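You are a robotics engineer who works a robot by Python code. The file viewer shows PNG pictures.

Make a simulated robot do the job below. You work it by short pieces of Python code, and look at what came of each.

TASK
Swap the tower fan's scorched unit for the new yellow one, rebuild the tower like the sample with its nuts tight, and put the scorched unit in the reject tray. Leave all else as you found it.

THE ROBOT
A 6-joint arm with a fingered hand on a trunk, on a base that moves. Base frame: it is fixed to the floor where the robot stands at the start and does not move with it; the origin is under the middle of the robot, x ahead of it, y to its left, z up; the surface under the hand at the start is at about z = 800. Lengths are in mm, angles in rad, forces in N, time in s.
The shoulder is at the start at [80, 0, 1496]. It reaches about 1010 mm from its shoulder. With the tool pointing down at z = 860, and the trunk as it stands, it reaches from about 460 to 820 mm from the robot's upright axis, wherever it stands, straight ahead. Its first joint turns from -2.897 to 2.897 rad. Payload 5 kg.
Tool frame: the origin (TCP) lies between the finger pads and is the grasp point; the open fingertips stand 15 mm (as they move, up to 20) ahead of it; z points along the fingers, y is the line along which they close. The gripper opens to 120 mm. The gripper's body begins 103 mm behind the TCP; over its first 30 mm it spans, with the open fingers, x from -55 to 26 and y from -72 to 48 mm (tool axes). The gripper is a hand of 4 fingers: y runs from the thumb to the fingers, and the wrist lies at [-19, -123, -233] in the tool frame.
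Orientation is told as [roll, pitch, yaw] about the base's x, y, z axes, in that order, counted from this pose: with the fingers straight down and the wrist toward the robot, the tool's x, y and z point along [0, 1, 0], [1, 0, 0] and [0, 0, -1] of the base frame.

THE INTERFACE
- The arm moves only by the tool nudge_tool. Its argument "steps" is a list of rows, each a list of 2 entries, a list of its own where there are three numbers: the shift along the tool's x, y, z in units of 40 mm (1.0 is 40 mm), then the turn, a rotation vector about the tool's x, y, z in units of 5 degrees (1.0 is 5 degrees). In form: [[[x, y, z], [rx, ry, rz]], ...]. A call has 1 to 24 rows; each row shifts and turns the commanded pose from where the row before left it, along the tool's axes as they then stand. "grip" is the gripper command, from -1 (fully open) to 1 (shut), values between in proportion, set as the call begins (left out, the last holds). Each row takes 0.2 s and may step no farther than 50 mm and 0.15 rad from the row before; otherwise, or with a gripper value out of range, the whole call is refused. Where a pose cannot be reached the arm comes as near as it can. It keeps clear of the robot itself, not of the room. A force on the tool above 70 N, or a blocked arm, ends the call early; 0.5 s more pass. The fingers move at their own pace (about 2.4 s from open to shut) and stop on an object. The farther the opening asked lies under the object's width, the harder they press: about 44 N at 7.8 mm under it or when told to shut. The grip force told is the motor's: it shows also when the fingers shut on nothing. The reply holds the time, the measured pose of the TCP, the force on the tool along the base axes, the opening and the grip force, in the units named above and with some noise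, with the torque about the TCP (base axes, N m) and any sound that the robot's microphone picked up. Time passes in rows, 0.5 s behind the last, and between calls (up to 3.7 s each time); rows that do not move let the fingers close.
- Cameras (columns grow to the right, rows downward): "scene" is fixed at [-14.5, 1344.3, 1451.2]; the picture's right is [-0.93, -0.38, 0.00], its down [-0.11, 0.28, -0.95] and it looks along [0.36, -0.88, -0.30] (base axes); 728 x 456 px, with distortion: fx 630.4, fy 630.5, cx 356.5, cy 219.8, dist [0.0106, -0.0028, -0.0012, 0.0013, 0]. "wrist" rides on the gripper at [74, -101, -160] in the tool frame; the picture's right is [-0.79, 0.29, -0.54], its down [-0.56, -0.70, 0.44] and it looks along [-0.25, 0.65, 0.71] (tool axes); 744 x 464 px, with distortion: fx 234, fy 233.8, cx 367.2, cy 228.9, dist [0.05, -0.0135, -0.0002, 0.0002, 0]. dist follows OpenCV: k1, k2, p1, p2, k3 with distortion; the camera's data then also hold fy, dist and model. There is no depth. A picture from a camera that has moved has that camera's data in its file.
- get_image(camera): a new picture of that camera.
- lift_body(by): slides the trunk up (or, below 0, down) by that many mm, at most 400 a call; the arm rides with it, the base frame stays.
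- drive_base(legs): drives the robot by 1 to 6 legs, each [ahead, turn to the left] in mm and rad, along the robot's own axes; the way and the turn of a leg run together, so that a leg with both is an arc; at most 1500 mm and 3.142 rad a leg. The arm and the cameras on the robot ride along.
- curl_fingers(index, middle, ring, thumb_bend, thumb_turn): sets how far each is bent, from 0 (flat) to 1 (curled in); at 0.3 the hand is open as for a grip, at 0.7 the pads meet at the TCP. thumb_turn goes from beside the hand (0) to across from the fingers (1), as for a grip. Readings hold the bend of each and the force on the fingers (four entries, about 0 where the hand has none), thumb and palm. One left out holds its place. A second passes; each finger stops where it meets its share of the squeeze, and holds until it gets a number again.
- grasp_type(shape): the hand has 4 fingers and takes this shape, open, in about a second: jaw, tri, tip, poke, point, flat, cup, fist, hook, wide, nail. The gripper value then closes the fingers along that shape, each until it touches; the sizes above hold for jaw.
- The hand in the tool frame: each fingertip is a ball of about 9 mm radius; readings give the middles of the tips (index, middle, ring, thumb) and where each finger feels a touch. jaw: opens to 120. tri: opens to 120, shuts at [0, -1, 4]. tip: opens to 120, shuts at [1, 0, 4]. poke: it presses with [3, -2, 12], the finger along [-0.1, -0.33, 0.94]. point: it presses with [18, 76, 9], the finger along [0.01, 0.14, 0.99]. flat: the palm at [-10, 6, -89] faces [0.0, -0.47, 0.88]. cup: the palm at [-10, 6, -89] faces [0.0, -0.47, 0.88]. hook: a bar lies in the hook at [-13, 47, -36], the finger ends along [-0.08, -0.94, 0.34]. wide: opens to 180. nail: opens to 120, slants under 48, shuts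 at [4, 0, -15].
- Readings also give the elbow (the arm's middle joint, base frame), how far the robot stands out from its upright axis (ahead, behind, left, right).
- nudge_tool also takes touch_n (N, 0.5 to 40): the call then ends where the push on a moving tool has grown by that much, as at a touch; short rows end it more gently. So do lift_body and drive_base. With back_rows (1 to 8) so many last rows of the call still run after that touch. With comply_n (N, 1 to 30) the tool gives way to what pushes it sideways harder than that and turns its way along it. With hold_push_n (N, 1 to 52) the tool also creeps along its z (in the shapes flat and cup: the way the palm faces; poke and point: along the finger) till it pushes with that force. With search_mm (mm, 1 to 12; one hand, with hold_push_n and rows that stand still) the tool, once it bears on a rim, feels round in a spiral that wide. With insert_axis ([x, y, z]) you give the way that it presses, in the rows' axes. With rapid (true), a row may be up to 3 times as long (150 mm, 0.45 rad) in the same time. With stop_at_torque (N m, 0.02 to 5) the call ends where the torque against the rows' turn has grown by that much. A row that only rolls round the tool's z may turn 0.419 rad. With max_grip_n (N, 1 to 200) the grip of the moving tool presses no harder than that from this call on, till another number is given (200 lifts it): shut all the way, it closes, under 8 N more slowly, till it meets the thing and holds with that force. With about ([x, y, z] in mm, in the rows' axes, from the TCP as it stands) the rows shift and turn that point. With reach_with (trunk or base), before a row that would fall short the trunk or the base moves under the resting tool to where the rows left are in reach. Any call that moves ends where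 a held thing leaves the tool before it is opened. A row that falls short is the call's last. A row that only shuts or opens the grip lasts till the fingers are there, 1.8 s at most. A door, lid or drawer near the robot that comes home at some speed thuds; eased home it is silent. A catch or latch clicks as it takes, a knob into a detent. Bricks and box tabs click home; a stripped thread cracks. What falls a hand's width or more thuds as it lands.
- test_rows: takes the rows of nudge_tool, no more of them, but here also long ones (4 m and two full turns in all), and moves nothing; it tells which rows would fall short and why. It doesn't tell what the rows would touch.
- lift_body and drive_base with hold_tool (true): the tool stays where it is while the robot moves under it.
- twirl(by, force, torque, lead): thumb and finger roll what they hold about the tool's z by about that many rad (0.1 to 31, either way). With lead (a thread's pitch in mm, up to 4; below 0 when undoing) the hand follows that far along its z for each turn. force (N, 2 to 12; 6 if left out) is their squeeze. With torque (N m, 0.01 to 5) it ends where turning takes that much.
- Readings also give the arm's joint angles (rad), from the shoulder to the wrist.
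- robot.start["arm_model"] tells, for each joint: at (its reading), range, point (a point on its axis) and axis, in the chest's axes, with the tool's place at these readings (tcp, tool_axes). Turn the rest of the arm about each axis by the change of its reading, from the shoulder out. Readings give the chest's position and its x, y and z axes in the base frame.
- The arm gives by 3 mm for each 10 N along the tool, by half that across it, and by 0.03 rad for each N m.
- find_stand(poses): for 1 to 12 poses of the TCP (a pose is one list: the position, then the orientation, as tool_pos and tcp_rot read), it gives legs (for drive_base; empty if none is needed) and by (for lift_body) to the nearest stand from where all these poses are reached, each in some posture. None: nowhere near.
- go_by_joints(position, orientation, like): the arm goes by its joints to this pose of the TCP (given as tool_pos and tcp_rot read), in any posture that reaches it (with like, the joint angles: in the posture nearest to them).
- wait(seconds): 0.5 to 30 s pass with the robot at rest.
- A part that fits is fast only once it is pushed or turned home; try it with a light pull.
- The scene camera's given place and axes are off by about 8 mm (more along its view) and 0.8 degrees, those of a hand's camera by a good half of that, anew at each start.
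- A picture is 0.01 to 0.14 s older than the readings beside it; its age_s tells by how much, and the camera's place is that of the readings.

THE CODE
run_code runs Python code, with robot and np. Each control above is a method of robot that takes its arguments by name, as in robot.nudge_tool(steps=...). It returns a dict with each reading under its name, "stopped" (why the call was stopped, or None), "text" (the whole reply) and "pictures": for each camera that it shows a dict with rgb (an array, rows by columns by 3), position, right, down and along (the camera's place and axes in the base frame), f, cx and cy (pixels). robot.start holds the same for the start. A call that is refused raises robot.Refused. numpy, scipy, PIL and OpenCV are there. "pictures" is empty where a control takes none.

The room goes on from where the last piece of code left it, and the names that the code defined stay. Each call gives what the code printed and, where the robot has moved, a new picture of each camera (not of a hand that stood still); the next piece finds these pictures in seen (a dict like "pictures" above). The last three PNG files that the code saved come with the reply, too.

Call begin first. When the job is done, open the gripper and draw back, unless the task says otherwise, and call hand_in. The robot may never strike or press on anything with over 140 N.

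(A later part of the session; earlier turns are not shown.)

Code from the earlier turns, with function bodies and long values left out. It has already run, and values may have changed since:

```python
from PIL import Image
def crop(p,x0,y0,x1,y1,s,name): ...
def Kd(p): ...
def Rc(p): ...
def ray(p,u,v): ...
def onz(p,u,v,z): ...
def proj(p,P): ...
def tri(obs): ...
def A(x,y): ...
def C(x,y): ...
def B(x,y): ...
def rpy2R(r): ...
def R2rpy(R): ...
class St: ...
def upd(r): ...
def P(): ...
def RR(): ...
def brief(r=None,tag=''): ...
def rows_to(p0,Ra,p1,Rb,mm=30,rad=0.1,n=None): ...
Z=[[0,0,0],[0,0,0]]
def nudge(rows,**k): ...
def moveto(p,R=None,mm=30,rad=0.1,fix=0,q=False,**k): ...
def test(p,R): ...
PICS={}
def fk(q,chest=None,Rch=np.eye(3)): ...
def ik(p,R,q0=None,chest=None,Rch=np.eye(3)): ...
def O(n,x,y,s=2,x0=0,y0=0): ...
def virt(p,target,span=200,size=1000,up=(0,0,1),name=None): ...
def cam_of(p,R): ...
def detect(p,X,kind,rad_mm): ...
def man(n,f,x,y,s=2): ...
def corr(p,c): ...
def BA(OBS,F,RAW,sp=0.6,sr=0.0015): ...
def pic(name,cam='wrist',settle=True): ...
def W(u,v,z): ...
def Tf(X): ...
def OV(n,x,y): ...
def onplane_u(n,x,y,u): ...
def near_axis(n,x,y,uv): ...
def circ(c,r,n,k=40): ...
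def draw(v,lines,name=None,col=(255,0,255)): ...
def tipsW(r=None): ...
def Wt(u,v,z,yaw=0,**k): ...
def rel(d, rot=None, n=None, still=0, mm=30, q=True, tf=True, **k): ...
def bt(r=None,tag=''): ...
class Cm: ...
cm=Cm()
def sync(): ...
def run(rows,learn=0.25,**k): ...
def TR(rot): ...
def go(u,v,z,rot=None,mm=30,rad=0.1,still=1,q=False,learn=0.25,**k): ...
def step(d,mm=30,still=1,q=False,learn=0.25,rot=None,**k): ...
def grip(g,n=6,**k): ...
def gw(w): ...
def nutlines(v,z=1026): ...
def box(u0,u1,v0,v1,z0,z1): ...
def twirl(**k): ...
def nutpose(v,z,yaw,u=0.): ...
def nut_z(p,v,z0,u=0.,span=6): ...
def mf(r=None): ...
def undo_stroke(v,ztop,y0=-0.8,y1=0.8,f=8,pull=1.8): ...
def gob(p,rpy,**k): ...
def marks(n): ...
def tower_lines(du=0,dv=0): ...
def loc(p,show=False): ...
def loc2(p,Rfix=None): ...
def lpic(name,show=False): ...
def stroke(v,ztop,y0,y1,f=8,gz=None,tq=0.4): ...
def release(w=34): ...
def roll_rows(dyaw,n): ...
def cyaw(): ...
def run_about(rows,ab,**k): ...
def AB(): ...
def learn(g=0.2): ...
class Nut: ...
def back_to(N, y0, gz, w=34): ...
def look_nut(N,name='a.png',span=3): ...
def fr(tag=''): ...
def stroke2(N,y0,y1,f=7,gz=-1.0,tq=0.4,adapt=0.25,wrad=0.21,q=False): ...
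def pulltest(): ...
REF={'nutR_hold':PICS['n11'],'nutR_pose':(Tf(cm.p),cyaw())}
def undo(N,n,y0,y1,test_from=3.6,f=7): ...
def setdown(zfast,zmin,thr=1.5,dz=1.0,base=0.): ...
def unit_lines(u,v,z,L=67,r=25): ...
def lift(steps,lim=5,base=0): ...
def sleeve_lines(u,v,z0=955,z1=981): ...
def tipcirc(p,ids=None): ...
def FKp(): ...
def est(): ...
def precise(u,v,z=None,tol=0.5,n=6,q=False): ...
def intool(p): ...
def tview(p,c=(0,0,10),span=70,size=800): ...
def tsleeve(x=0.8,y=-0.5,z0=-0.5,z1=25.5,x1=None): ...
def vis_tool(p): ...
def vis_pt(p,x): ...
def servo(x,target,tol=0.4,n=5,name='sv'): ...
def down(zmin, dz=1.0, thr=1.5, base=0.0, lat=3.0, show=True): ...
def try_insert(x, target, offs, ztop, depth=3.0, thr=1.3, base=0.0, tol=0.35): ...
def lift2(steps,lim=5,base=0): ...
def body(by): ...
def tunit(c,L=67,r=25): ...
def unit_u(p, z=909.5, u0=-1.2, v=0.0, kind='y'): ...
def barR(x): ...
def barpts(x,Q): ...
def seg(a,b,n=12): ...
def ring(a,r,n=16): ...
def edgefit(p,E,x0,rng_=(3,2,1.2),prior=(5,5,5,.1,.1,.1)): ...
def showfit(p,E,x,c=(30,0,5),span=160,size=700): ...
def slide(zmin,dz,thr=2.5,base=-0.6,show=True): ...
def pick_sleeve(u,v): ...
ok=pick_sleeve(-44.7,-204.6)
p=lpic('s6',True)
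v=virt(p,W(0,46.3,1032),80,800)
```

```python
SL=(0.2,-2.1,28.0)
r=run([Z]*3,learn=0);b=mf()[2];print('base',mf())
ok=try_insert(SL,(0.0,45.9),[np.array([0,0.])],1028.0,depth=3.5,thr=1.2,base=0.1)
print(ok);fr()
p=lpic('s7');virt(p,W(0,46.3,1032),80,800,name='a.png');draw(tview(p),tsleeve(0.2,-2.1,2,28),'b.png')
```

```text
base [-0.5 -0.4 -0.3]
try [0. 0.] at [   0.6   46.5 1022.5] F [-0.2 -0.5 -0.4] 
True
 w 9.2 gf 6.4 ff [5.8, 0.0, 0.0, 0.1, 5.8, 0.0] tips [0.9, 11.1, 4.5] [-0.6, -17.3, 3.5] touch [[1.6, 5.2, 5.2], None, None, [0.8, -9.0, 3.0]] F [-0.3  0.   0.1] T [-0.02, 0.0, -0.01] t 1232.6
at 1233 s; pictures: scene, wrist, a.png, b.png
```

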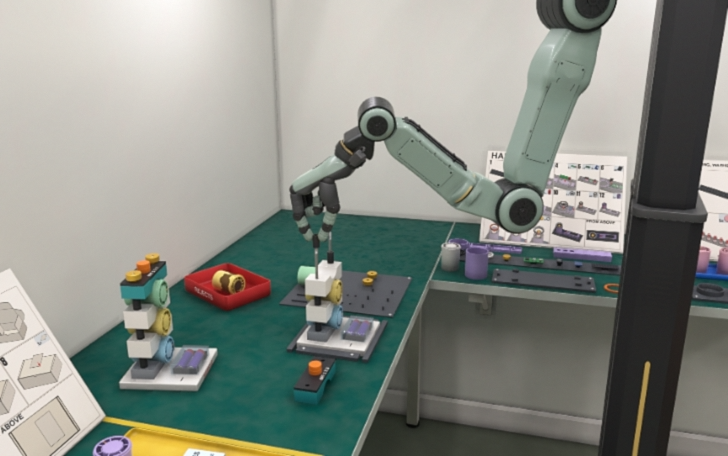

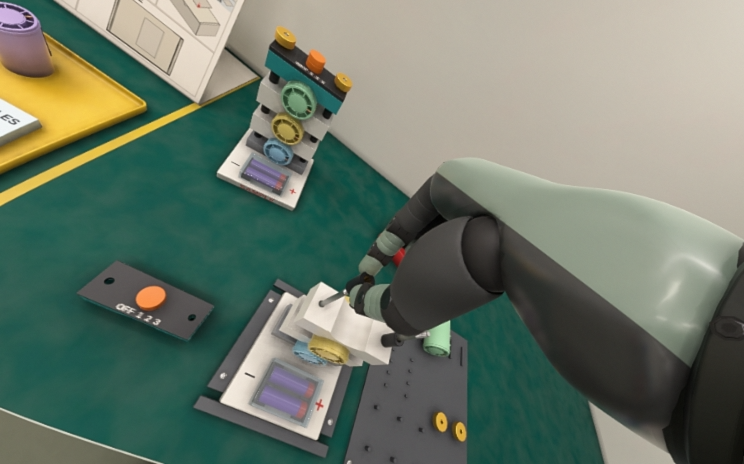

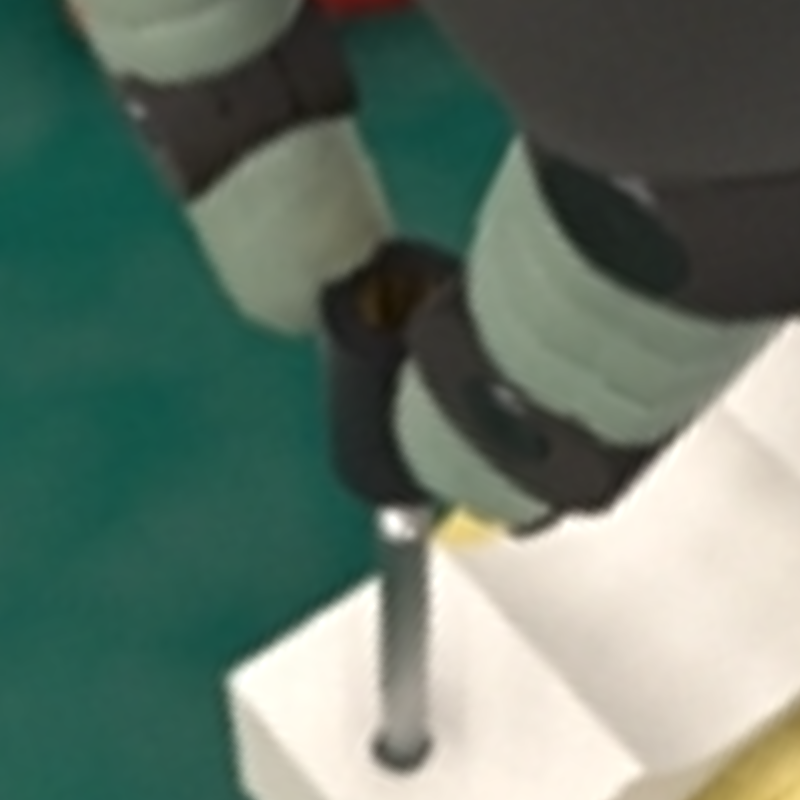

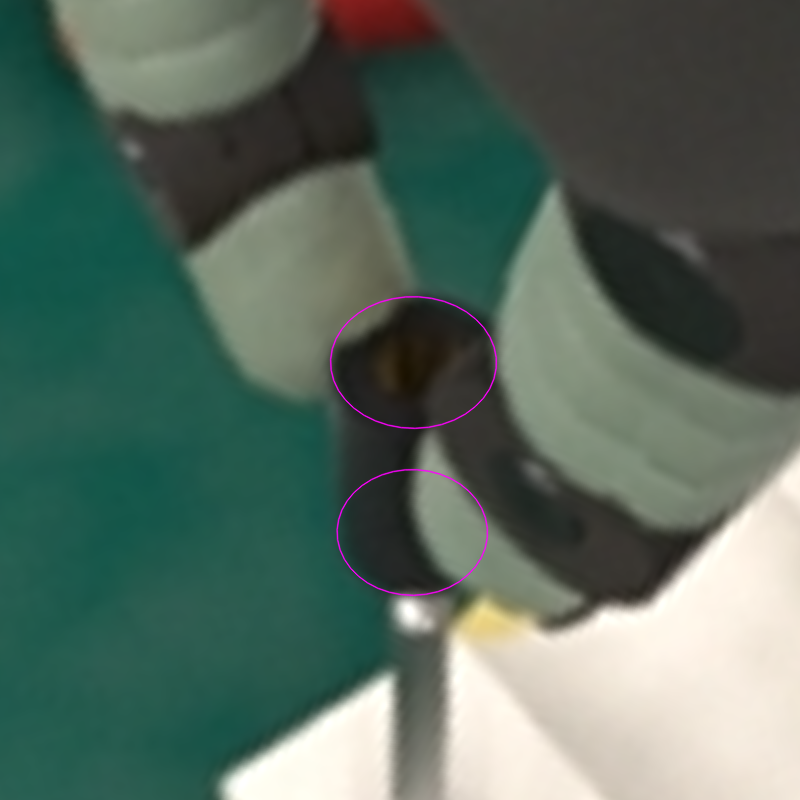

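```python
ok=slide(1034,3,thr=1.5,base=0.0)
if ok: ok=slide(990,6,thr=2,base=0.0)
if ok: ok=slide(976,1.5,thr=1.3,base=0.0)
print(est());fr()
if not ok and est()[2]<985:
    r=run([Z]*4,grip=gw(28),learn=0);fr()
    ok=lift([5,10,20,25,27],lim=2)
p=lpic('s8');v=virt(p,W(0,0,985),170,900);draw(v,sleeve_lines(0,-45.8)+sleeve_lines(0,46.3),'a.png')
```

```text
cmd [   2.9   46.5 1048.5] est [   2.4   47.5 1047.9] F [-0. -0. -0.] T [-1.  1. -1.] w 7.7
   cmd [   2.9   46.5 1045.5] est [   2.8   45.9 1045.8] F [-0.2  0.2 -0.2] T [-0. -3. -5.] w 7.2
   cmd [   2.9   46.5 1042.5] est [   2.3   47.  1041.7] F [-0.2 -0.3  0.7] T [-0. -1.  0.] w 7.2
   cmd [   2.9   46.5 1039.5] est [   2.8   46.9 1039.6] F [-0.1 -0.3  0.1] T [0. 1. 3.] w 7.2
   cmd [   2.9   46.5 1036.5] est [   1.8   46.8 1035.9] F [ 0.3 -0.1  0.3] T [-1.  1.  3.] w 8.4
   cmd [   2.9   46.5 1034. ] est [   1.6   46.8 1034.7] F [ 0.1 -0.2 -0.2] T [-2.  0.  1.] w 8.4
   cmd [   2.9   46.5 1028. ] est [   1.    46.4 1028. ] F [ 1.1 -0.4  0.2] T [ 0.  2. -1.] w 8.7
   cmd [   3.2   46.5 1022. ] est [   1.9   46.4 1021.7] F [ 0.3 -0.6  0. ] T [1. 3. 0.] w 8.1
   cmd [   3.2   46.5 1016. ] est [   1.9   46.7 1016.3] F [-0.2 -0.3 -0.3] T [-1.  3. -1.] w 8.1
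   cmd [   3.2   46.5 1010. ] est [   2.1   46.7 1010.1] F [-0.1 -0.3  0.1] T [-3.  3.  1.] w 8.1
   cmd [   3.2   46.5 1004. ] est [   1.5   46.6 1003.5] F [-0.1 -0.7 -0.5] T [ 3. -2. -1.] w 8.1
   cmd [  3.2  46.5 998. ] est [  1.6  46.9 998.3] F [-0.1 -0.6  0.2] T [-2.  2. -1.] w 8.1
   cmd [  3.2  46.5 992. ] est [  2.2  47.3 993.4] F [-0.4 -0.3  0. ] T [-1.  0.  0.] w 8.0
   cmd [  3.2  46.5 990. ] est [  2.1  47.4 991.1] F [ 0.  -1.1  0.2] T [-4.  1. -2.] w 8.0
   cmd [  3.2  46.1 988.5] est [  2.3  46.4 988.4] F [ 0.  -0.  -0.1] T [-1.  1.  0.] w 8.0
   cmd [  3.2  46.1 987. ] est [  2.6  46.1 988.1] F [-0.1  0.1 -0.3] T [-2.  0.  0.] w 8.0
   cmd [  3.2  46.1 985.5] est [  1.9  45.8 985.6] F [-0.3  0.6  0.1] T [ 2. -2. -2.] w 8.0
   cmd [  3.2  46.1 984. ] est [  2.1  46.  984.2] F [-0.1  0.3  0.1] T [0. 0. 1.] w 8.0
   cmd [  3.2  46.1 982.5] est [  1.6  47.  982.6] F [ 0.1 -0.3  0.9] T [ 3. -0.  1.] w 8.0
   cmd [  3.2  46.1 981. ] est [  3.4  46.3 981. ] F [-1.6 -0.9  3.4] T [1. 1. 3.] w 8.0
   contact 
[  3.4  46.3 981. ]
 w 8.0 gf 6.4 ff [5.2, 0.6, 0.0, 0.1, 7.0, 0.1] tips [1.2, 11.6, 5.4] [-0.2, -15.8, 2.7] touch [[2.7, 5.2, 4.6], [-3.1, -2.3, -44.5], None, [1.7, -8.8, 3.4]] F [-1.6 -0.9  3.4] T [0.01, 0.01, 0.03] t 1252.6
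 w 26.8 gf 0.0 ff [0.0, 0.0, 0.0, 0.1, 0.1, 0.1] tips [0.6, 23.4, 5.1] [-0.2, -23.5, 2.6] touch None F [-0.  -0.3  0.2] T [-0.01, -0.03, -0.02] t 1255.5
z 986.0 [  2.7  47.1 986.2] F [ 0.6  0.  -0.6] T [0. 1. 0.] w 26.7 
z 996.0 [  3.5  46.5 995.8] F [-0.4 -0.1  0.3] T [ 2. -1.  1.] w 26.7 
z 1016.0 [   2.5   48.7 1014.4] F [ 0.2 -0.1 -0.2] T [-0. -2.  2.] w 26.7 
z 1041.0 [   2.6   47.3 1040.6] F [0.5 0.  0.1] T [-1.  0.  1.] w 26.7 
z 1068.0 [   2.6   47.7 1069.4] F [ 0.  -0.2  0.3] T [ 3.  3. -4.] w 26.7
at 1266 s; pictures: scene, wrist, a.png
```

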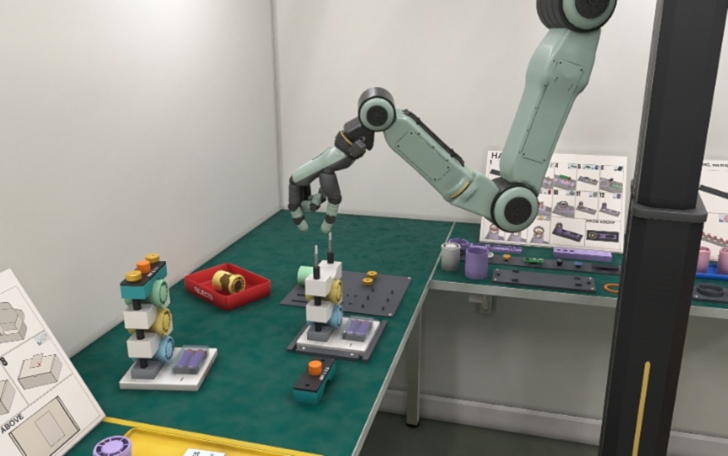

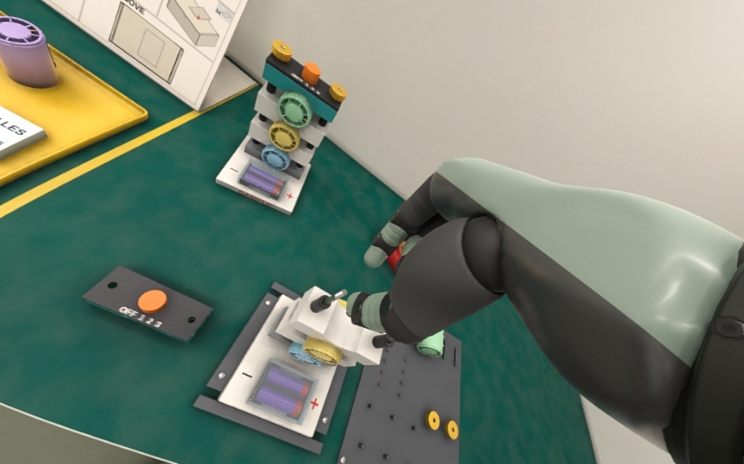

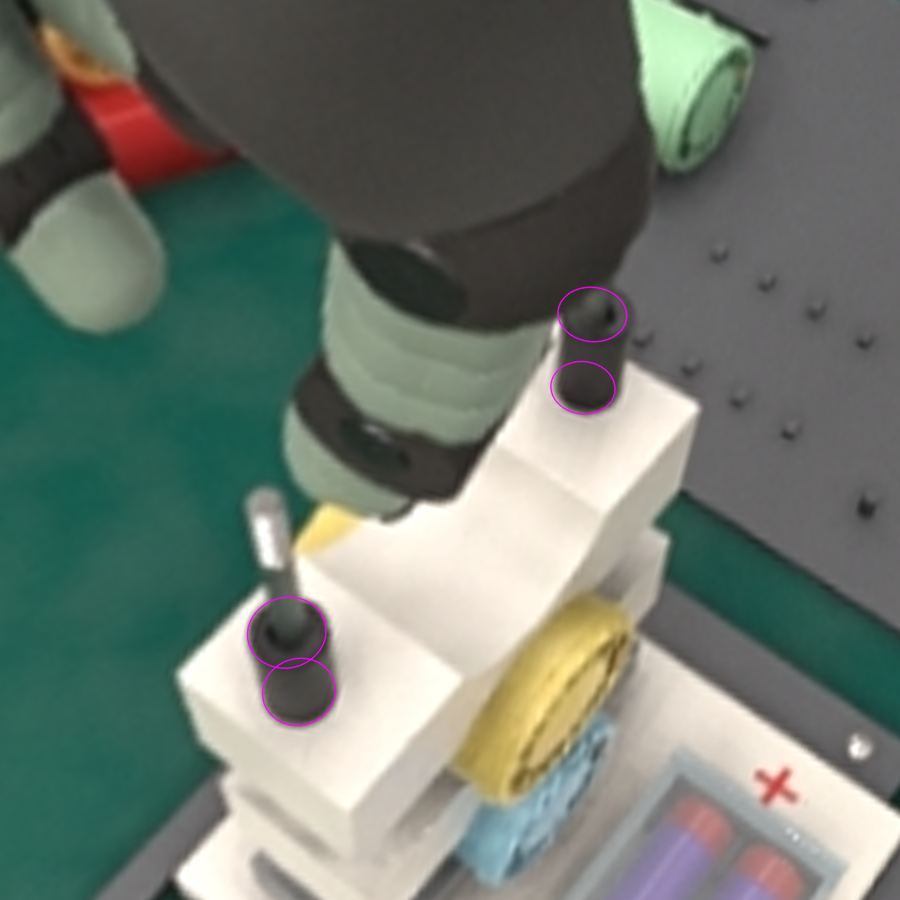

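```python
print(REF.keys()); print(REF['green_grip'] if not isinstance(REF['green_grip'],dict) else REF['green_grip'].keys())
go(2,46,1085,(0,0,0),q=True)
go(118,-249,1085,(0,0,0),mm=30,learn=0.1)
upd(robot.grasp_type(shape='tri'))
r=run([Z]*4,grip=gw(92),learn=0.1)
go(118,-249,900,(0,0,0),mm=25,learn=0.25);fr()
p=lpic('g1',True);v=virt(p,W(116,-250.5,830.5),160,900);draw(v,unit_lines(116,-250.5,830.5),'a.png')
```

```text
dict_keys(['nutR_hold', 'nutR_pose', 'nutL_hold', 'nutL_pose', 'cap_grip', 'cap_hold', 'cap_down', 'cap_rest', 'green_grip', 'green_hold', 'green_down', 'slR_grip', 'slR_hold', 'slL_hold', 'sp_grip', 'sp_hold', 'sp_down', 'sp_rest', 'old_grip'])
({'position': array([ 418.6,  256.1, 1135.6]), 'right': array([ 0.4, -0.7,  0.5]), 'down': array([-0.6, -0.6, -0.4]), 'along': array([ 0.7, -0.2, -0.7]), 'f': 234.0, 'cx': 367.2, 'cy': 228.9, 'fy': 233.8, 'dist': array([ 0.1, -0. , -0. ,  0. ,  0. ]), 'model': 'radial', 'age_s': 0.021, 'rgb': array([[[161, 119,  25],
        [164, 122,  26],
        [170, 128,  28],
        ...,
        [230, 221, 206],
        [231, 223, 207],
        [232, 223, 209]],

       [[167, 126,  28],
        [173, 130,  31],
        [179, 135,  33],
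        ...,
        [231, 222, 207],
        [230, 221, 206],
        [232, 222, 208]],

       [[180, 137,  35],
        [185, 141,  37],
        [188, 143,  36],
        ...,
        [230, 222, 207],
        [232, 223, 208],
        [233, 223, 208]],

       ...,

       [[127, 127, 106],
        [127, 126, 105],
        [128, 126, 106],
        ...,
        [ 17,  17,  13],
        [ 22,  21,  16],
        [ 35,  34,  29]],

       [[127, 128, 105],
        [128, 127, 105],
        [128, 126, 105],
        ...,
        [ 18,  18,  13],
        [ 27,  27,  21],
        [ 35,  34,  28]],

       [[126, 127, 103],
        [127, 126, 104],
        [129, 128, 107],
        ...,
        [ 18,  17,  12],
        [ 32,  31,  25],
        [ 34,  34,  28]]], shape=(464, 744, 3), dtype=uint8), 'tool': ([526.6, 194.5, 975.8], [0.003, -0.001, 0.116])}, array([  0.7,   0.5, 976.4]), array([  0.2,   1.3, 975.6]), array([  0. ,   1.8, 977.3]))
 uvz 118.1 -247.2 1087.5 rot 0.002 -0.003 -0.002 F -0.5 0.7 0.2 T -0.01 -0.03 0.03 w 26.7 gf 0.1 
 uvz 117.2 -248.5 899.9 rot 0.001 0.001 -0.001 F 0.1 -0.9 -0.4 T 0.03 -0.01 0.02 w 93.0 gf 0.1 
 w 93.0 gf 0.1 ff [0.1, 0.0, 0.0, 0.0, 0.1, 0.1] tips [11.6, 54.9, 5.0] [0.0, -56.4, 4.9] touch None F [ 0.1 -0.9 -0.4] T [0.03, -0.01, 0.02] t 1274.4
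   loc n 1 d [-1.2 -0.5 -0.2] r [-0.2  0.2  0.1]
at 1275 s; pictures: scene, wrist, a.png
```

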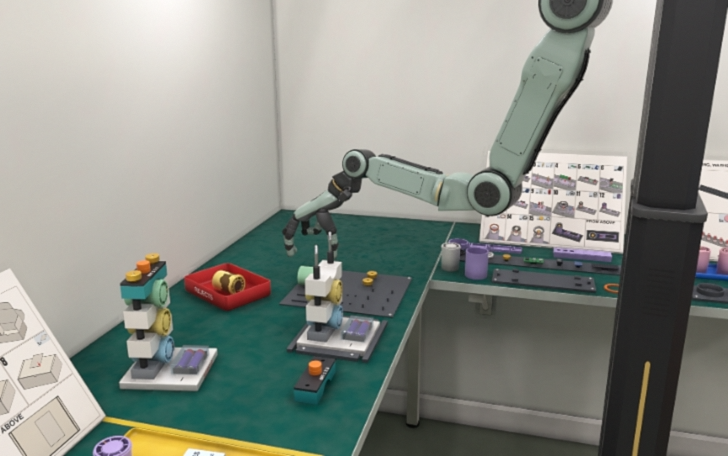

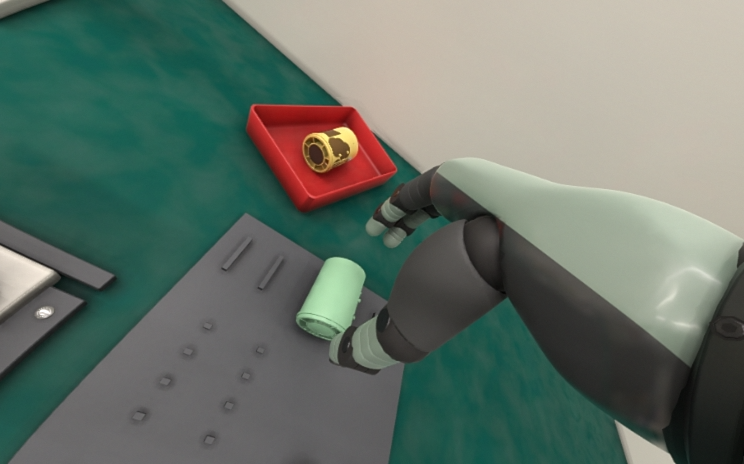

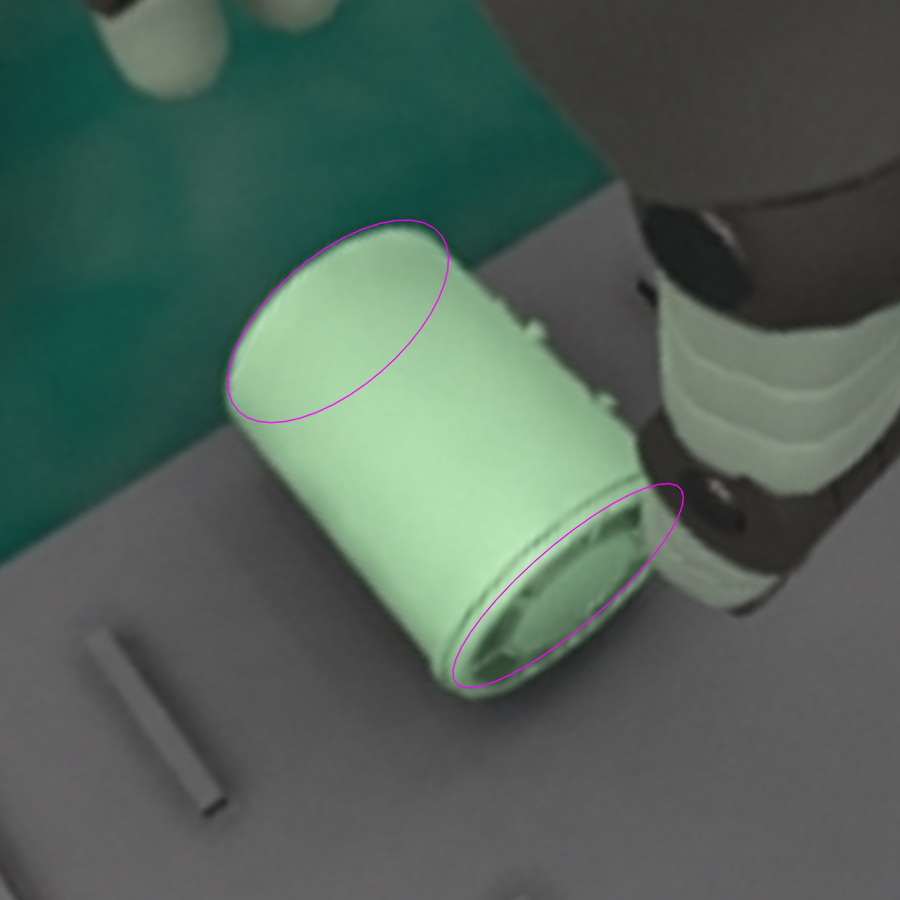

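```python
print(REF['green_hold'][1:] if isinstance(REF['green_hold'],tuple) else type(REF['green_hold']), REF['green_down'][1:] if isinstance(REF['green_down'],tuple) else type(REF['green_down']))
go(117.8,-250,870,(0,0,0),mm=15,learn=0.25,q=True)
r=go(117.8,-250,840,(0,0,0),mm=5,touch_n=3,learn=0.25)
if not r['stopped']:
    precise(117.8,-250,839.8)
    r=run([Z]*5,grip=1,max_grip_n=7,learn=0);fr()
    r=run([Z]*3,grip=1,max_grip_n=12,learn=0);fr()
    lift([3,5,12],lim=4)
p=lpic('g2');a=draw(tview(p,(0,0,10),130,700),tunit((0,-1.5,9)))
g=REF['green_hold'];g=g[0] if isinstance(g,tuple) else g
g=PICS[g] if isinstance(g,str) else g
b=draw(tview(g,(0,0,10),130,700),tunit((0,-1.5,9)))
Image.fromarray(np.hstack([a,b])).save('a.png')
```

```text
<class 'dict'> (array([ 118.7, -249.4,  839.8]), array([ 118.5, -250.3,  841.1]))
 uvz 119.6 -250.9 841.3 rot 0.001 -0.001 -0.001 F 0.4 -0.1 -0.2 T -0.01 0.02 -0.03 w 93.0 gf 0.0 
precise 2 [ 117.7 -250.1  839.3] cmd [ 116.8 -250.3  838.5]
 w 63.2 gf 7.5 ff [3.2, 3.4, 0.0, 0.0, 6.6, 0.0] tips [10.5, 39.6, 5.1] [0.1, -42.5, 3.9] touch [[10.8, 33.4, 4.6], [-11.0, 34.0, 4.0], None, [1.5, -34.8, 3.6]] F [ 0.  -0.1  0. ] T [0.01, 0.03, -0.02] t 1281.4
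 w 61.6 gf 12.0 ff [6.5, 5.6, 0.0, 0.1, 12.1, 0.0] tips [10.6, 40.1, 5.1] [0.2, -42.5, 3.2] touch [[11.2, 33.0, 5.0], [-10.5, 33.2, 5.2], None, [0.5, -34.5, 4.1]] F [-0.1 -0.   0.1] T [-0.04, -0.01, 0.0] t 1282.2
z 841.5 [ 117.2 -250.1  842.5] F [-0.1 -0.3 -0.5] T [ 2. -0.  1.] w 61.6 
z 846.5 [ 116.9 -250.3  846.1] F [ 0.4 -0.1 -0.5] T [0. 1. 0.] w 61.6 
z 858.5 [ 118.6 -249.7  857.6] F [ 0.  -0.  -0.1] T [-2.  4.  0.] w 61.6
at 1287 s; pictures: scene, wrist, a.png
```

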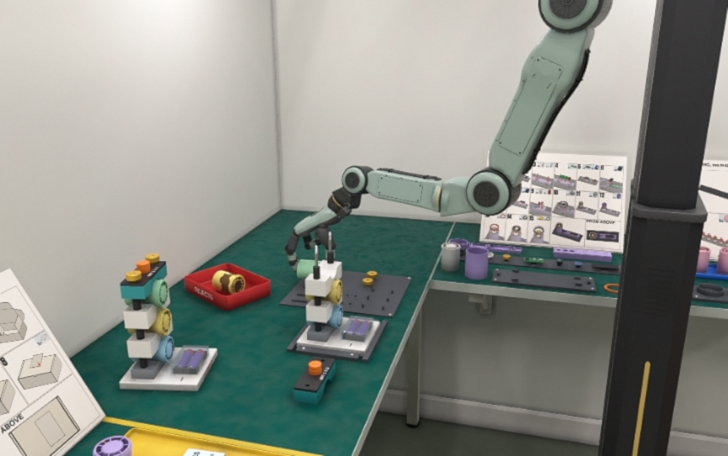

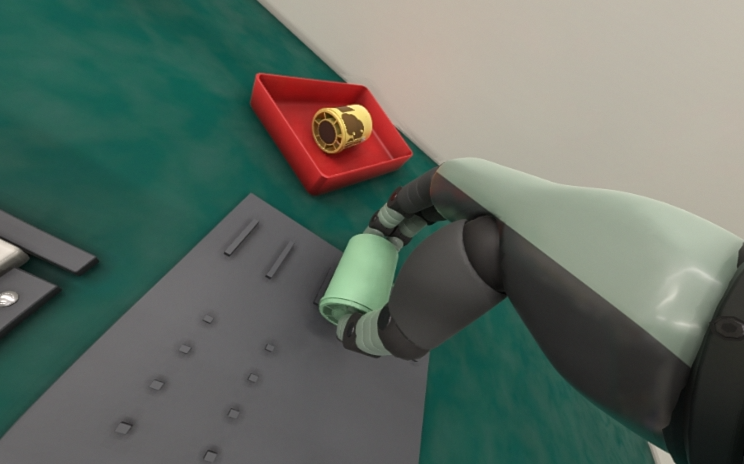

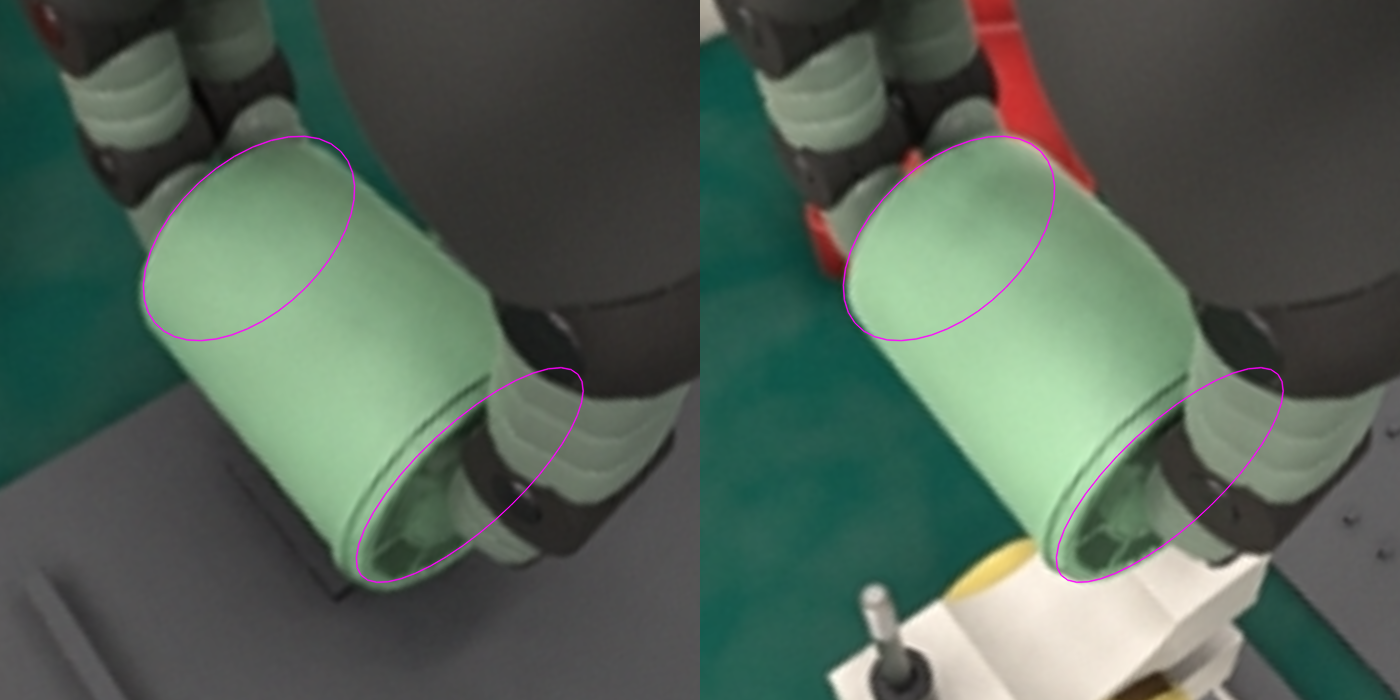

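```python
setdown(843,836,thr=1.2,base=-0.3)
r=run([Z]*4,grip=gw(80),learn=0);fr()
step([0,0,1.5],q=True,learn=0)
go(117.8,-250.5+9*0.12+1.0,839.8,(-0.12,0,0),mm=3,rad=0.04,learn=0.25)
precise(117.8,-250.5+9*0.12+1.5,839.6)
r=run([Z]*5,grip=1,max_grip_n=7,learn=0);fr()
r=run([Z]*3,grip=1,max_grip_n=12,learn=0);fr()
lift([3,5,12],lim=4)
p=lpic('g3');a=draw(tview(p,(0,0,10),130,700),tunit((0,-1.5,9)))
Image.fromarray(np.hstack([a,b])).save('a.png')
```

```text
uvz 118.2 -249.1 842.5 rot 0.003 -0.002 -0.001 F 0.5 -0.4 -1.0 T -0.00 -0.03 0.00 w 61.6 gf 11.8 
down uvz 117.4 -249.0 839.7 rot 0.003 -0.002 -0.001 F 0.5 -0.2 0.6 T 0.00 0.00 -0.02 w 61.6 gf 12.4 
  cmd [ 116.8 -250.3  839. ] [ 0.4 -0.1  1.1]
 w 80.3 gf 0.0 ff [0.1, 0.1, 0.0, 0.0, 0.0, 0.0] tips [11.7, 49.1, 4.7] [0.3, -51.1, 3.8] touch None F [-0.1 -0.2  0.2] T [0.02, -0.01, 0.0] t 1292.2
 uvz 117.3 -247.6 840.1 rot -0.122 -0.008 -0.002 F -0.0 -0.4 0.1 T 0.00 0.02 0.00 w 80.3 gf 0.1 
precise 1 [ 117.8 -247.9  839.3] cmd [ 117.7 -248.2  839.2]
 w 62.6 gf 7.7 ff [3.5, 3.2, 0.0, 0.0, 6.4, 0.1] tips [12.2, 39.7, 4.1] [0.7, -42.4, 2.2] touch [[10.6, 32.6, 4.3], [-10.8, 32.9, 3.4], None, [0.3, -35.3, 2.8]] F [-0.  -0.1  0.1] T [-0.01, 0.0, 0.03] t 1296.4
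 w 61.9 gf 11.9 ff [5.6, 6.1, 0.0, 0.0, 11.5, 0.0] tips [11.8, 39.7, 5.5] [0.6, -42.5, 3.8] touch [[11.8, 33.4, 4.2], [-12.2, 32.7, 5.1], None, [1.0, -35.7, 4.1]] F [ 0.2 -0.   0.3] T [0.02, 0.01, 0.02] t 1297.1
z 842.2 [ 116.8 -248.6  842.4] F [ 0.  -0.2 -0.6] T [-1.  0. -1.] w 61.6 
z 847.2 [ 116.9 -248.1  846.8] F [-0.2 -0.3 -0.3] T [-0. -2. -2.] w 61.6 
z 859.2 [ 118.1 -249.7  859.9] F [ 0.1 -0.3 -0.4] T [-4.  1. -2.] w 61.2
at 1302 s; pictures: scene, wrist, a.png
```

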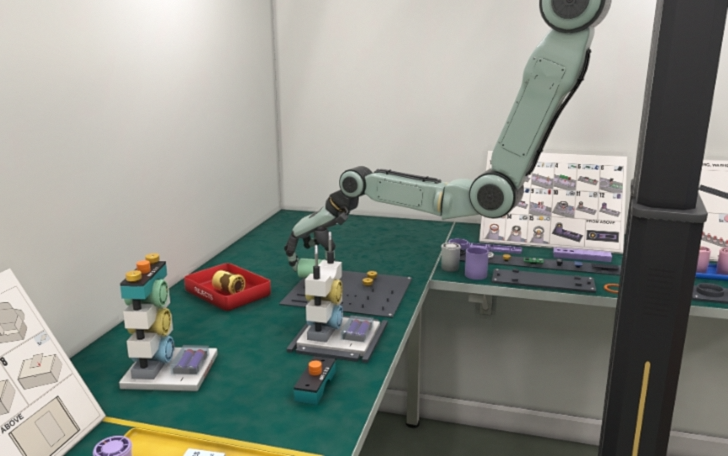

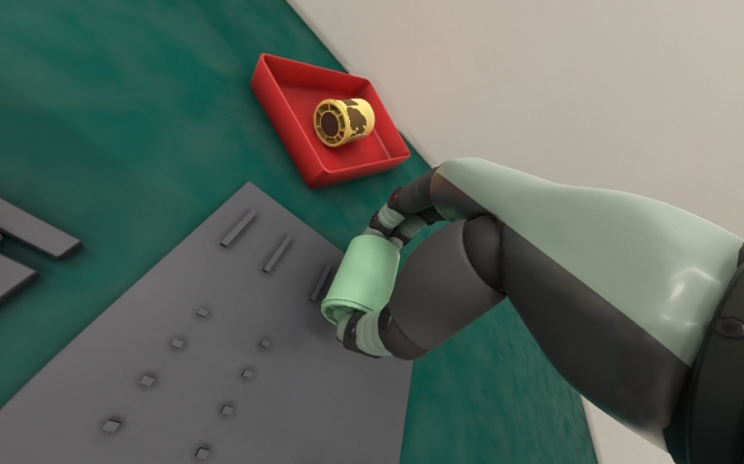

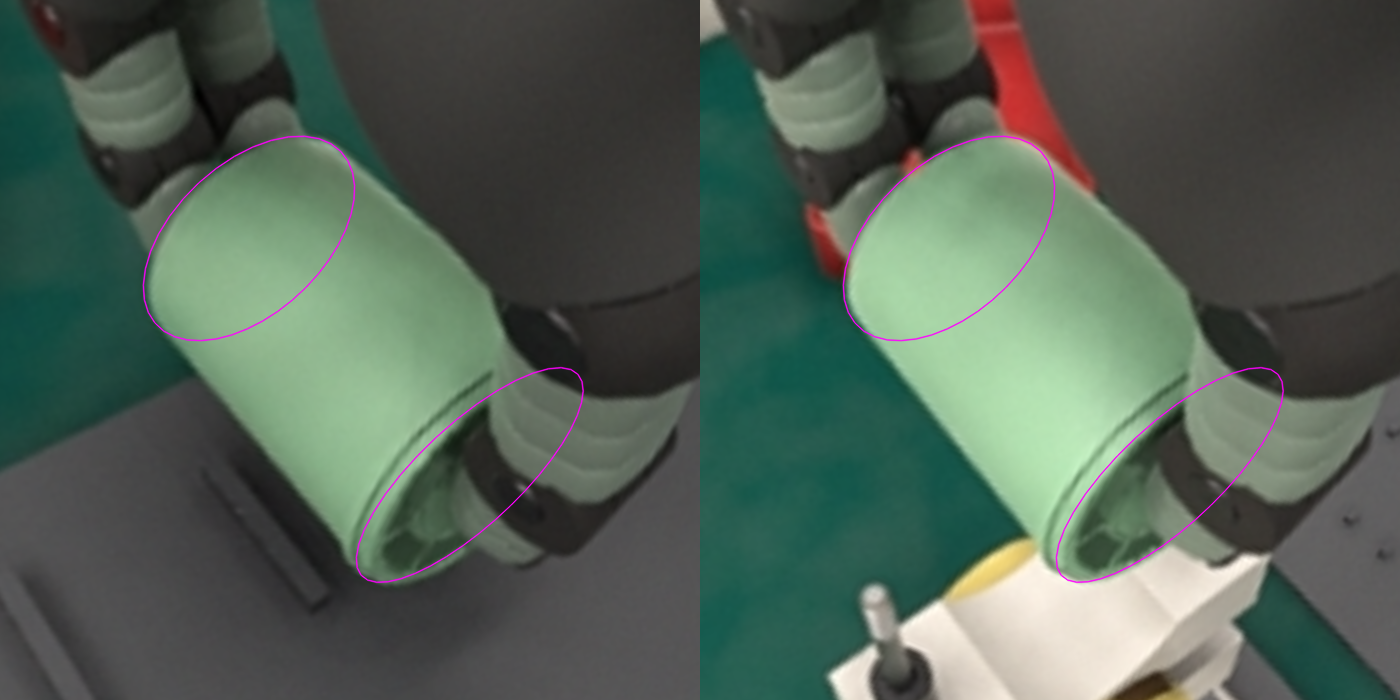

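```python
LN=(-0.09,0,0)
go(117.8,-248,1090,LN,mm=22,learn=0.1)
go(0.5,1.8,1090,LN,mm=22,learn=0.25)
precise(0.5,1.8,1090,tol=0.8)
r=go(0.5,1.8,1040,LN,mm=5,touch_n=3,learn=0.15)
precise(0.5,1.8,tol=0.7)
if not r['stopped']: r=go(*Tf(cm.p)[:2],990,LN,mm=5,touch_n=2.5,learn=0.1)
fr()
p=lpic('g4',True);print(vis_pt(p,(-0.5,-1.7,9)))
v=virt(p,W(0,0,975),170,900);draw(v,unit_lines(-1.2,0,968)+sleeve_lines(0,46.3),'a.png')
```

```text
uvz 116.6 -246.9 1091.3 rot -0.095 -0.009 -0.001 F -0.4 -0.9 0.4 T 0.01 0.01 -0.01 w 61.1 gf 12.4 
 uvz 2.2 0.1 1091.5 rot -0.089 0.001 -0.004 F 0.7 -0.3 -1.6 T 0.01 0.04 0.00 w 61.1 gf 12.1 
precise 1 [   0.3    2.1 1088.9] cmd [  -0.7    2.6 1089.6]
 uvz 0.1 3.3 1041.2 rot -0.090 0.001 -0.001 F 0.5 -0.1 0.1 T -0.01 -0.01 -0.02 w 61.1 gf 12.1 
precise 1 [   0.8    1.2 1039.7] cmd [   0.7    0.8 1040.2]
 uvz 0.6 2.6 988.5 rot -0.090 0.001 -0.001 F 0.7 -0.3 -1.3 T 0.02 -0.00 0.00 w 61.1 gf 12.1 
 w 61.1 gf 12.1 ff [6.1, 6.1, 0.1, 0.1, 12.2, 0.0] tips [11.2, 38.8, 5.1] [0.7, -42.3, 4.3] touch [[10.8, 32.9, 5.6], [-11.3, 33.6, 4.7], None, [0.2, -34.9, 3.6]] F [ 0.7 -0.3 -1.3] T [0.02, 0.0, 0.0] t 1313.8
   loc n 6 d [-0.8  0.3 -0.3] r [0.  0.3 1. ]
[ -1.   -0.3 979.7]
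at 1314 s; pictures: scene, wrist, a.png
```

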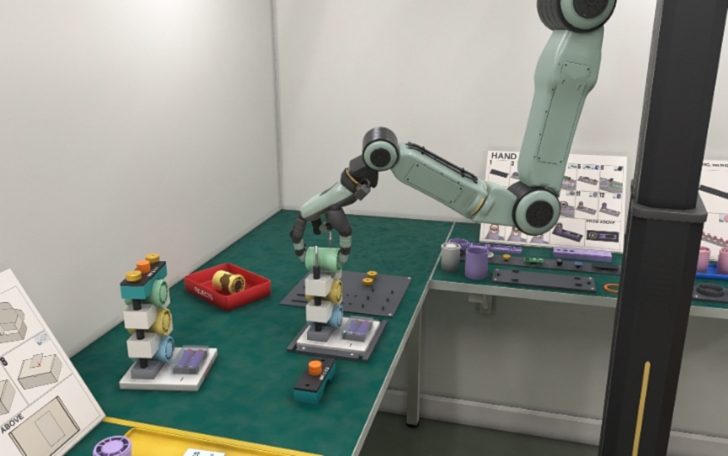

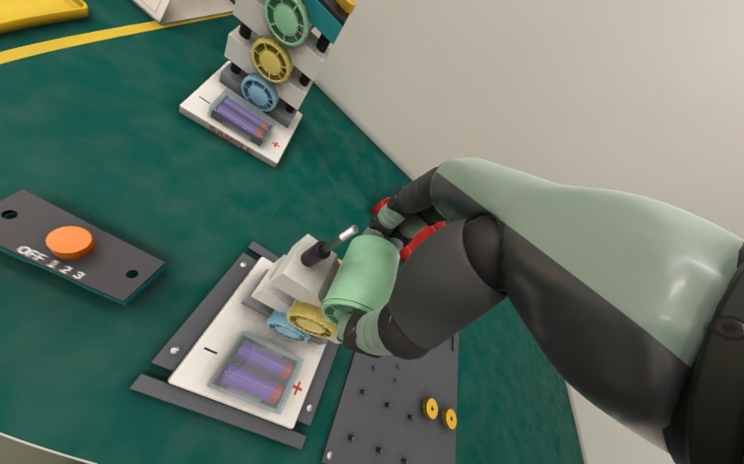

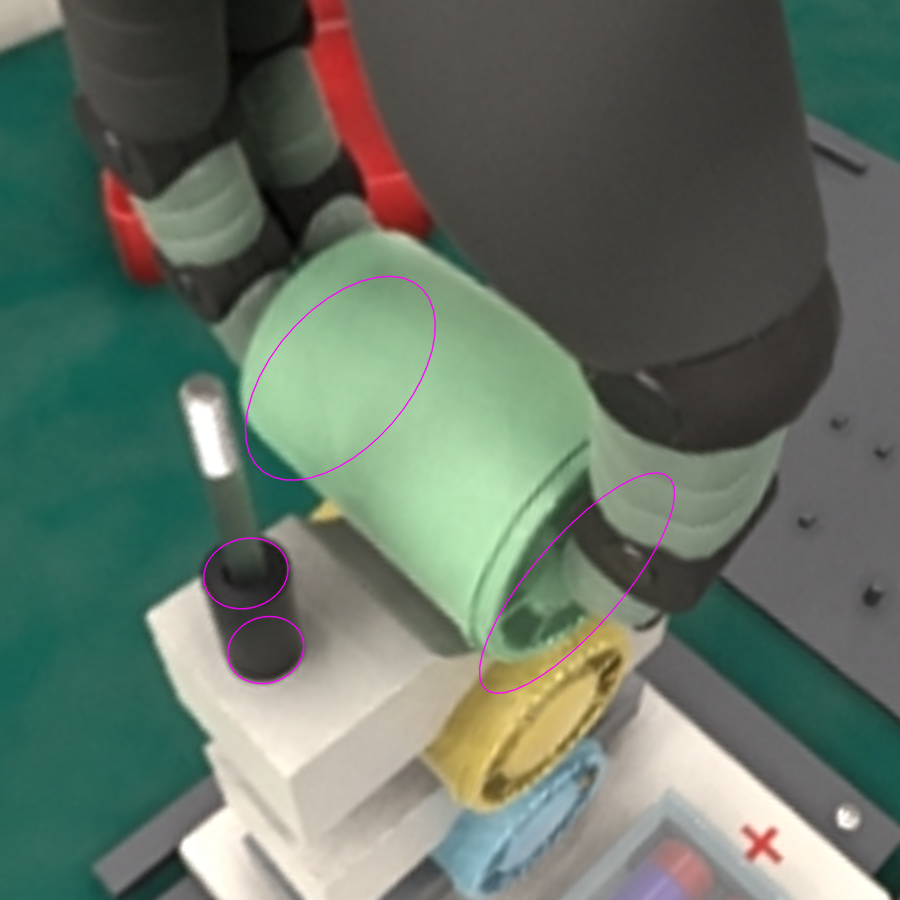

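```python
ok=down(981,3,thr=1.5,base=-0.5)
p=servo((-0.5,-1.7,9),(-1.2,0.2),tol=0.5)
ok=down(973,1,thr=1.5,base=-0.5);fr()
p=lpic('g5',True);print(vis_pt(p,(-0.5,-1.7,9)))
g0=REF['green_grip'][0];g0,_=loc(g0,False)
L=unit_lines(-1.2,0,968)+sleeve_lines(0,46.3)
Image.fromarray(np.hstack([draw(virt(p,W(0,0,970),140,750),L),draw(virt(g0,W(0,0,970),140,750),L)])).save('a.png')
print(unit_u(p,968),unit_u(g0,968))
```

```text
cmd z 986.8 est [  0.8   1.9 985.9] F [-0.2 -0.  -0.4] T [ 1. -3.  1.] w 61.1
   cmd z 983.8 est [  0.1   1.  982.9] F [ 0.1  0.6 -0.7] T [0. 3. 2.] w 61.1
   cmd z 981.0 est [  0.7   0.8 980.6] F [ 0.2  0.2 -0.2] T [-4. -1.  3.] w 61.1
  servo [ -1.6  -1.2 971.9] err [0.4 1.4] est [  0.7   0.8 980.6]
  servo [ -1.    0.2 971.6] err [-0.2 -0. ] est [  1.3   2.3 980.6]
   cmd z 980.0 est [  0.9   1.8 979. ] F [ 0.1  0.7 -0.8] T [0. 3. 1.] w 61.1
   cmd z 979.0 est [  1.4   1.6 978.7] F [-0.1  0.1 -0.7] T [-1. -3. -3.] w 61.1
   cmd z 978.0 est [  1.2   2.3 978. ] F [ 0.  -0.1 -0.4] T [ 4. -1.  0.] w 61.1
   cmd z 977.0 est [  0.9   1.2 977.3] F [-0.5  0.3 -0.1] T [0. 2. 1.] w 61.1
   cmd z 976.0 est [  1.1   1.3 977.2] F [ 0.1  0.3 -0.9] T [ 0.  0. -1.] w 61.1
   cmd z 975.0 est [  1.6   1.2 975.9] F [ 0.  -0.1  1.6] T [-2. -3.  0.] w 61.1
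   contact 
 w 61.1 gf 12.4 ff [6.1, 6.3, 0.0, 0.0, 12.4, 0.0] tips [11.2, 38.8, 5.1] [0.7, -42.3, 4.3] touch [[10.6, 32.7, 5.3], [-12.5, 32.7, 5.1], None, [0.0, -34.7, 4.1]] F [ 0.  -0.1  1.6] T [-0.02, -0.03, 0.0] t 1322.7
   loc n 5 d [1.3 0.3 0.3] r [ 0.1 -0.3 -0.1]
[ -0.7  -0.7 967.3]
-2.0 -2.1
at 1323 s; pictures: scene, wrist, a.png
```

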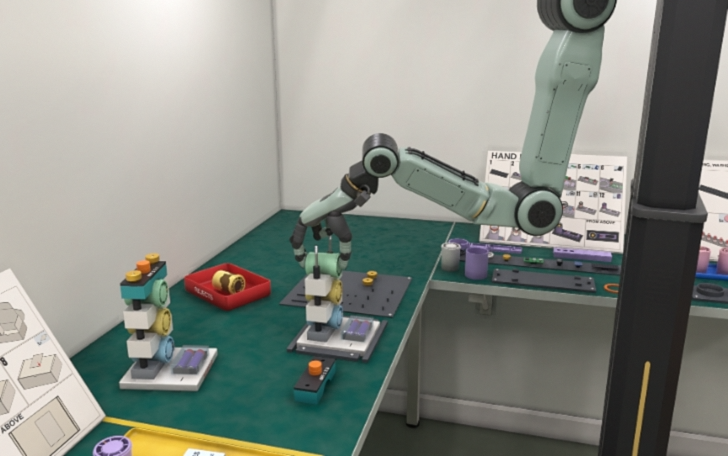

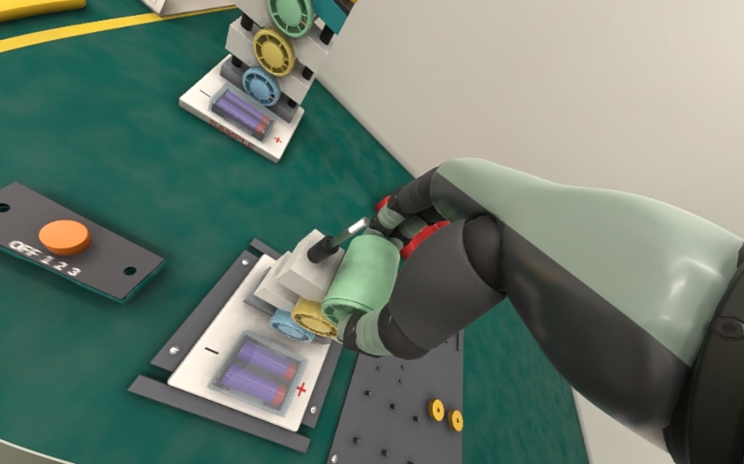

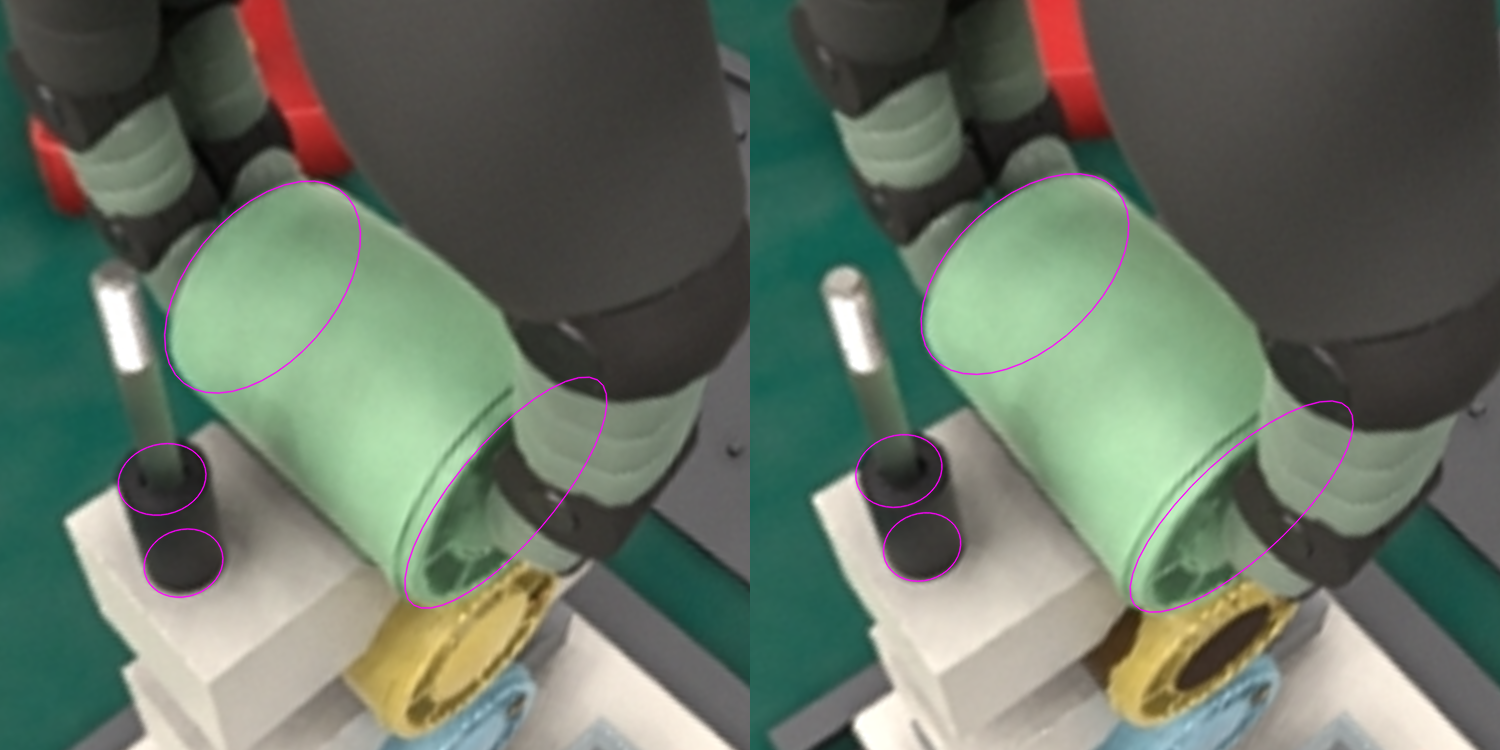

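```python
r=run([Z]*4,grip=gw(86),learn=0);fr()
ok=lift([4,10,25,30,40],lim=2)
p=lpic('g6',True)
draw(virt(p,W(0,0,970),170,900),L,'a.png');print(unit_u(p,968))
for k in ['cap_grip','cap_hold','cap_down','cap_rest']:
    x=REF[k]
    print(k,[ (type(y).__name__ if isinstance(y,dict) else y) for y in x] if isinstance(x,(tuple,list)) else (x if not isinstance(x,dict) else x.get('tool')))
```

```text
w 86.3 gf 0.1 ff [0.1, 0.1, 0.1, 0.0, 0.0, 0.0] tips [11.2, 52.6, 5.3] [0.1, -53.3, 3.2] touch None F [ 0.2 -0.   0.5] T [0.02, 0.0, 0.0] t 1325.2
z 979.0 [  0.7   2.9 979.4] F [-0.3  0.1  0. ] T [-3. -3. -2.] w 86.3 
z 989.0 [  0.3   2.6 990.2] F [-0.1  0.1  0. ] T [ 2. -0.  1.] w 86.3 
z 1014.0 [   1.7    3.6 1014.1] F [ 0.1 -0.   0.3] T [ 3.  2. -1.] w 86.3 
z 1044.0 [   1.4    3.1 1043.9] F [ 0.1  0.  -0.2] T [ 1. -2. -2.] w 86.3 
z 1084.0 [   0.8    4.1 1083.8] F [ 0.3  0.1 -0.2] T [-0. -2. -2.] w 86.3 
   loc n 6 d [ 0.1 -1.2 -0.5] r [-0.4  0.   0.1]
-2.3
cap_grip ['dict', array([   2.1,    0.7, 1009.3]), array([   2.9,    0.8, 1007.2]), array([   1.8,    0.6, 1007.8])]
cap_hold ['dict', array([   2.1,    0.7, 1071.3]), array([   2.6,    1.6, 1071.2]), array([   2. ,    1.2, 1070.4])]
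cap_down ['dict', array([-44.8, 200. , 825.1]), array([-45. , 200. , 827.6]), array([-44.6, 200.6, 827.6])]
cap_rest ([459.3, 386.7, 827.9], [0.003, 0.003, 0.116])
at 1338 s; pictures: scene, wrist, a.png
```

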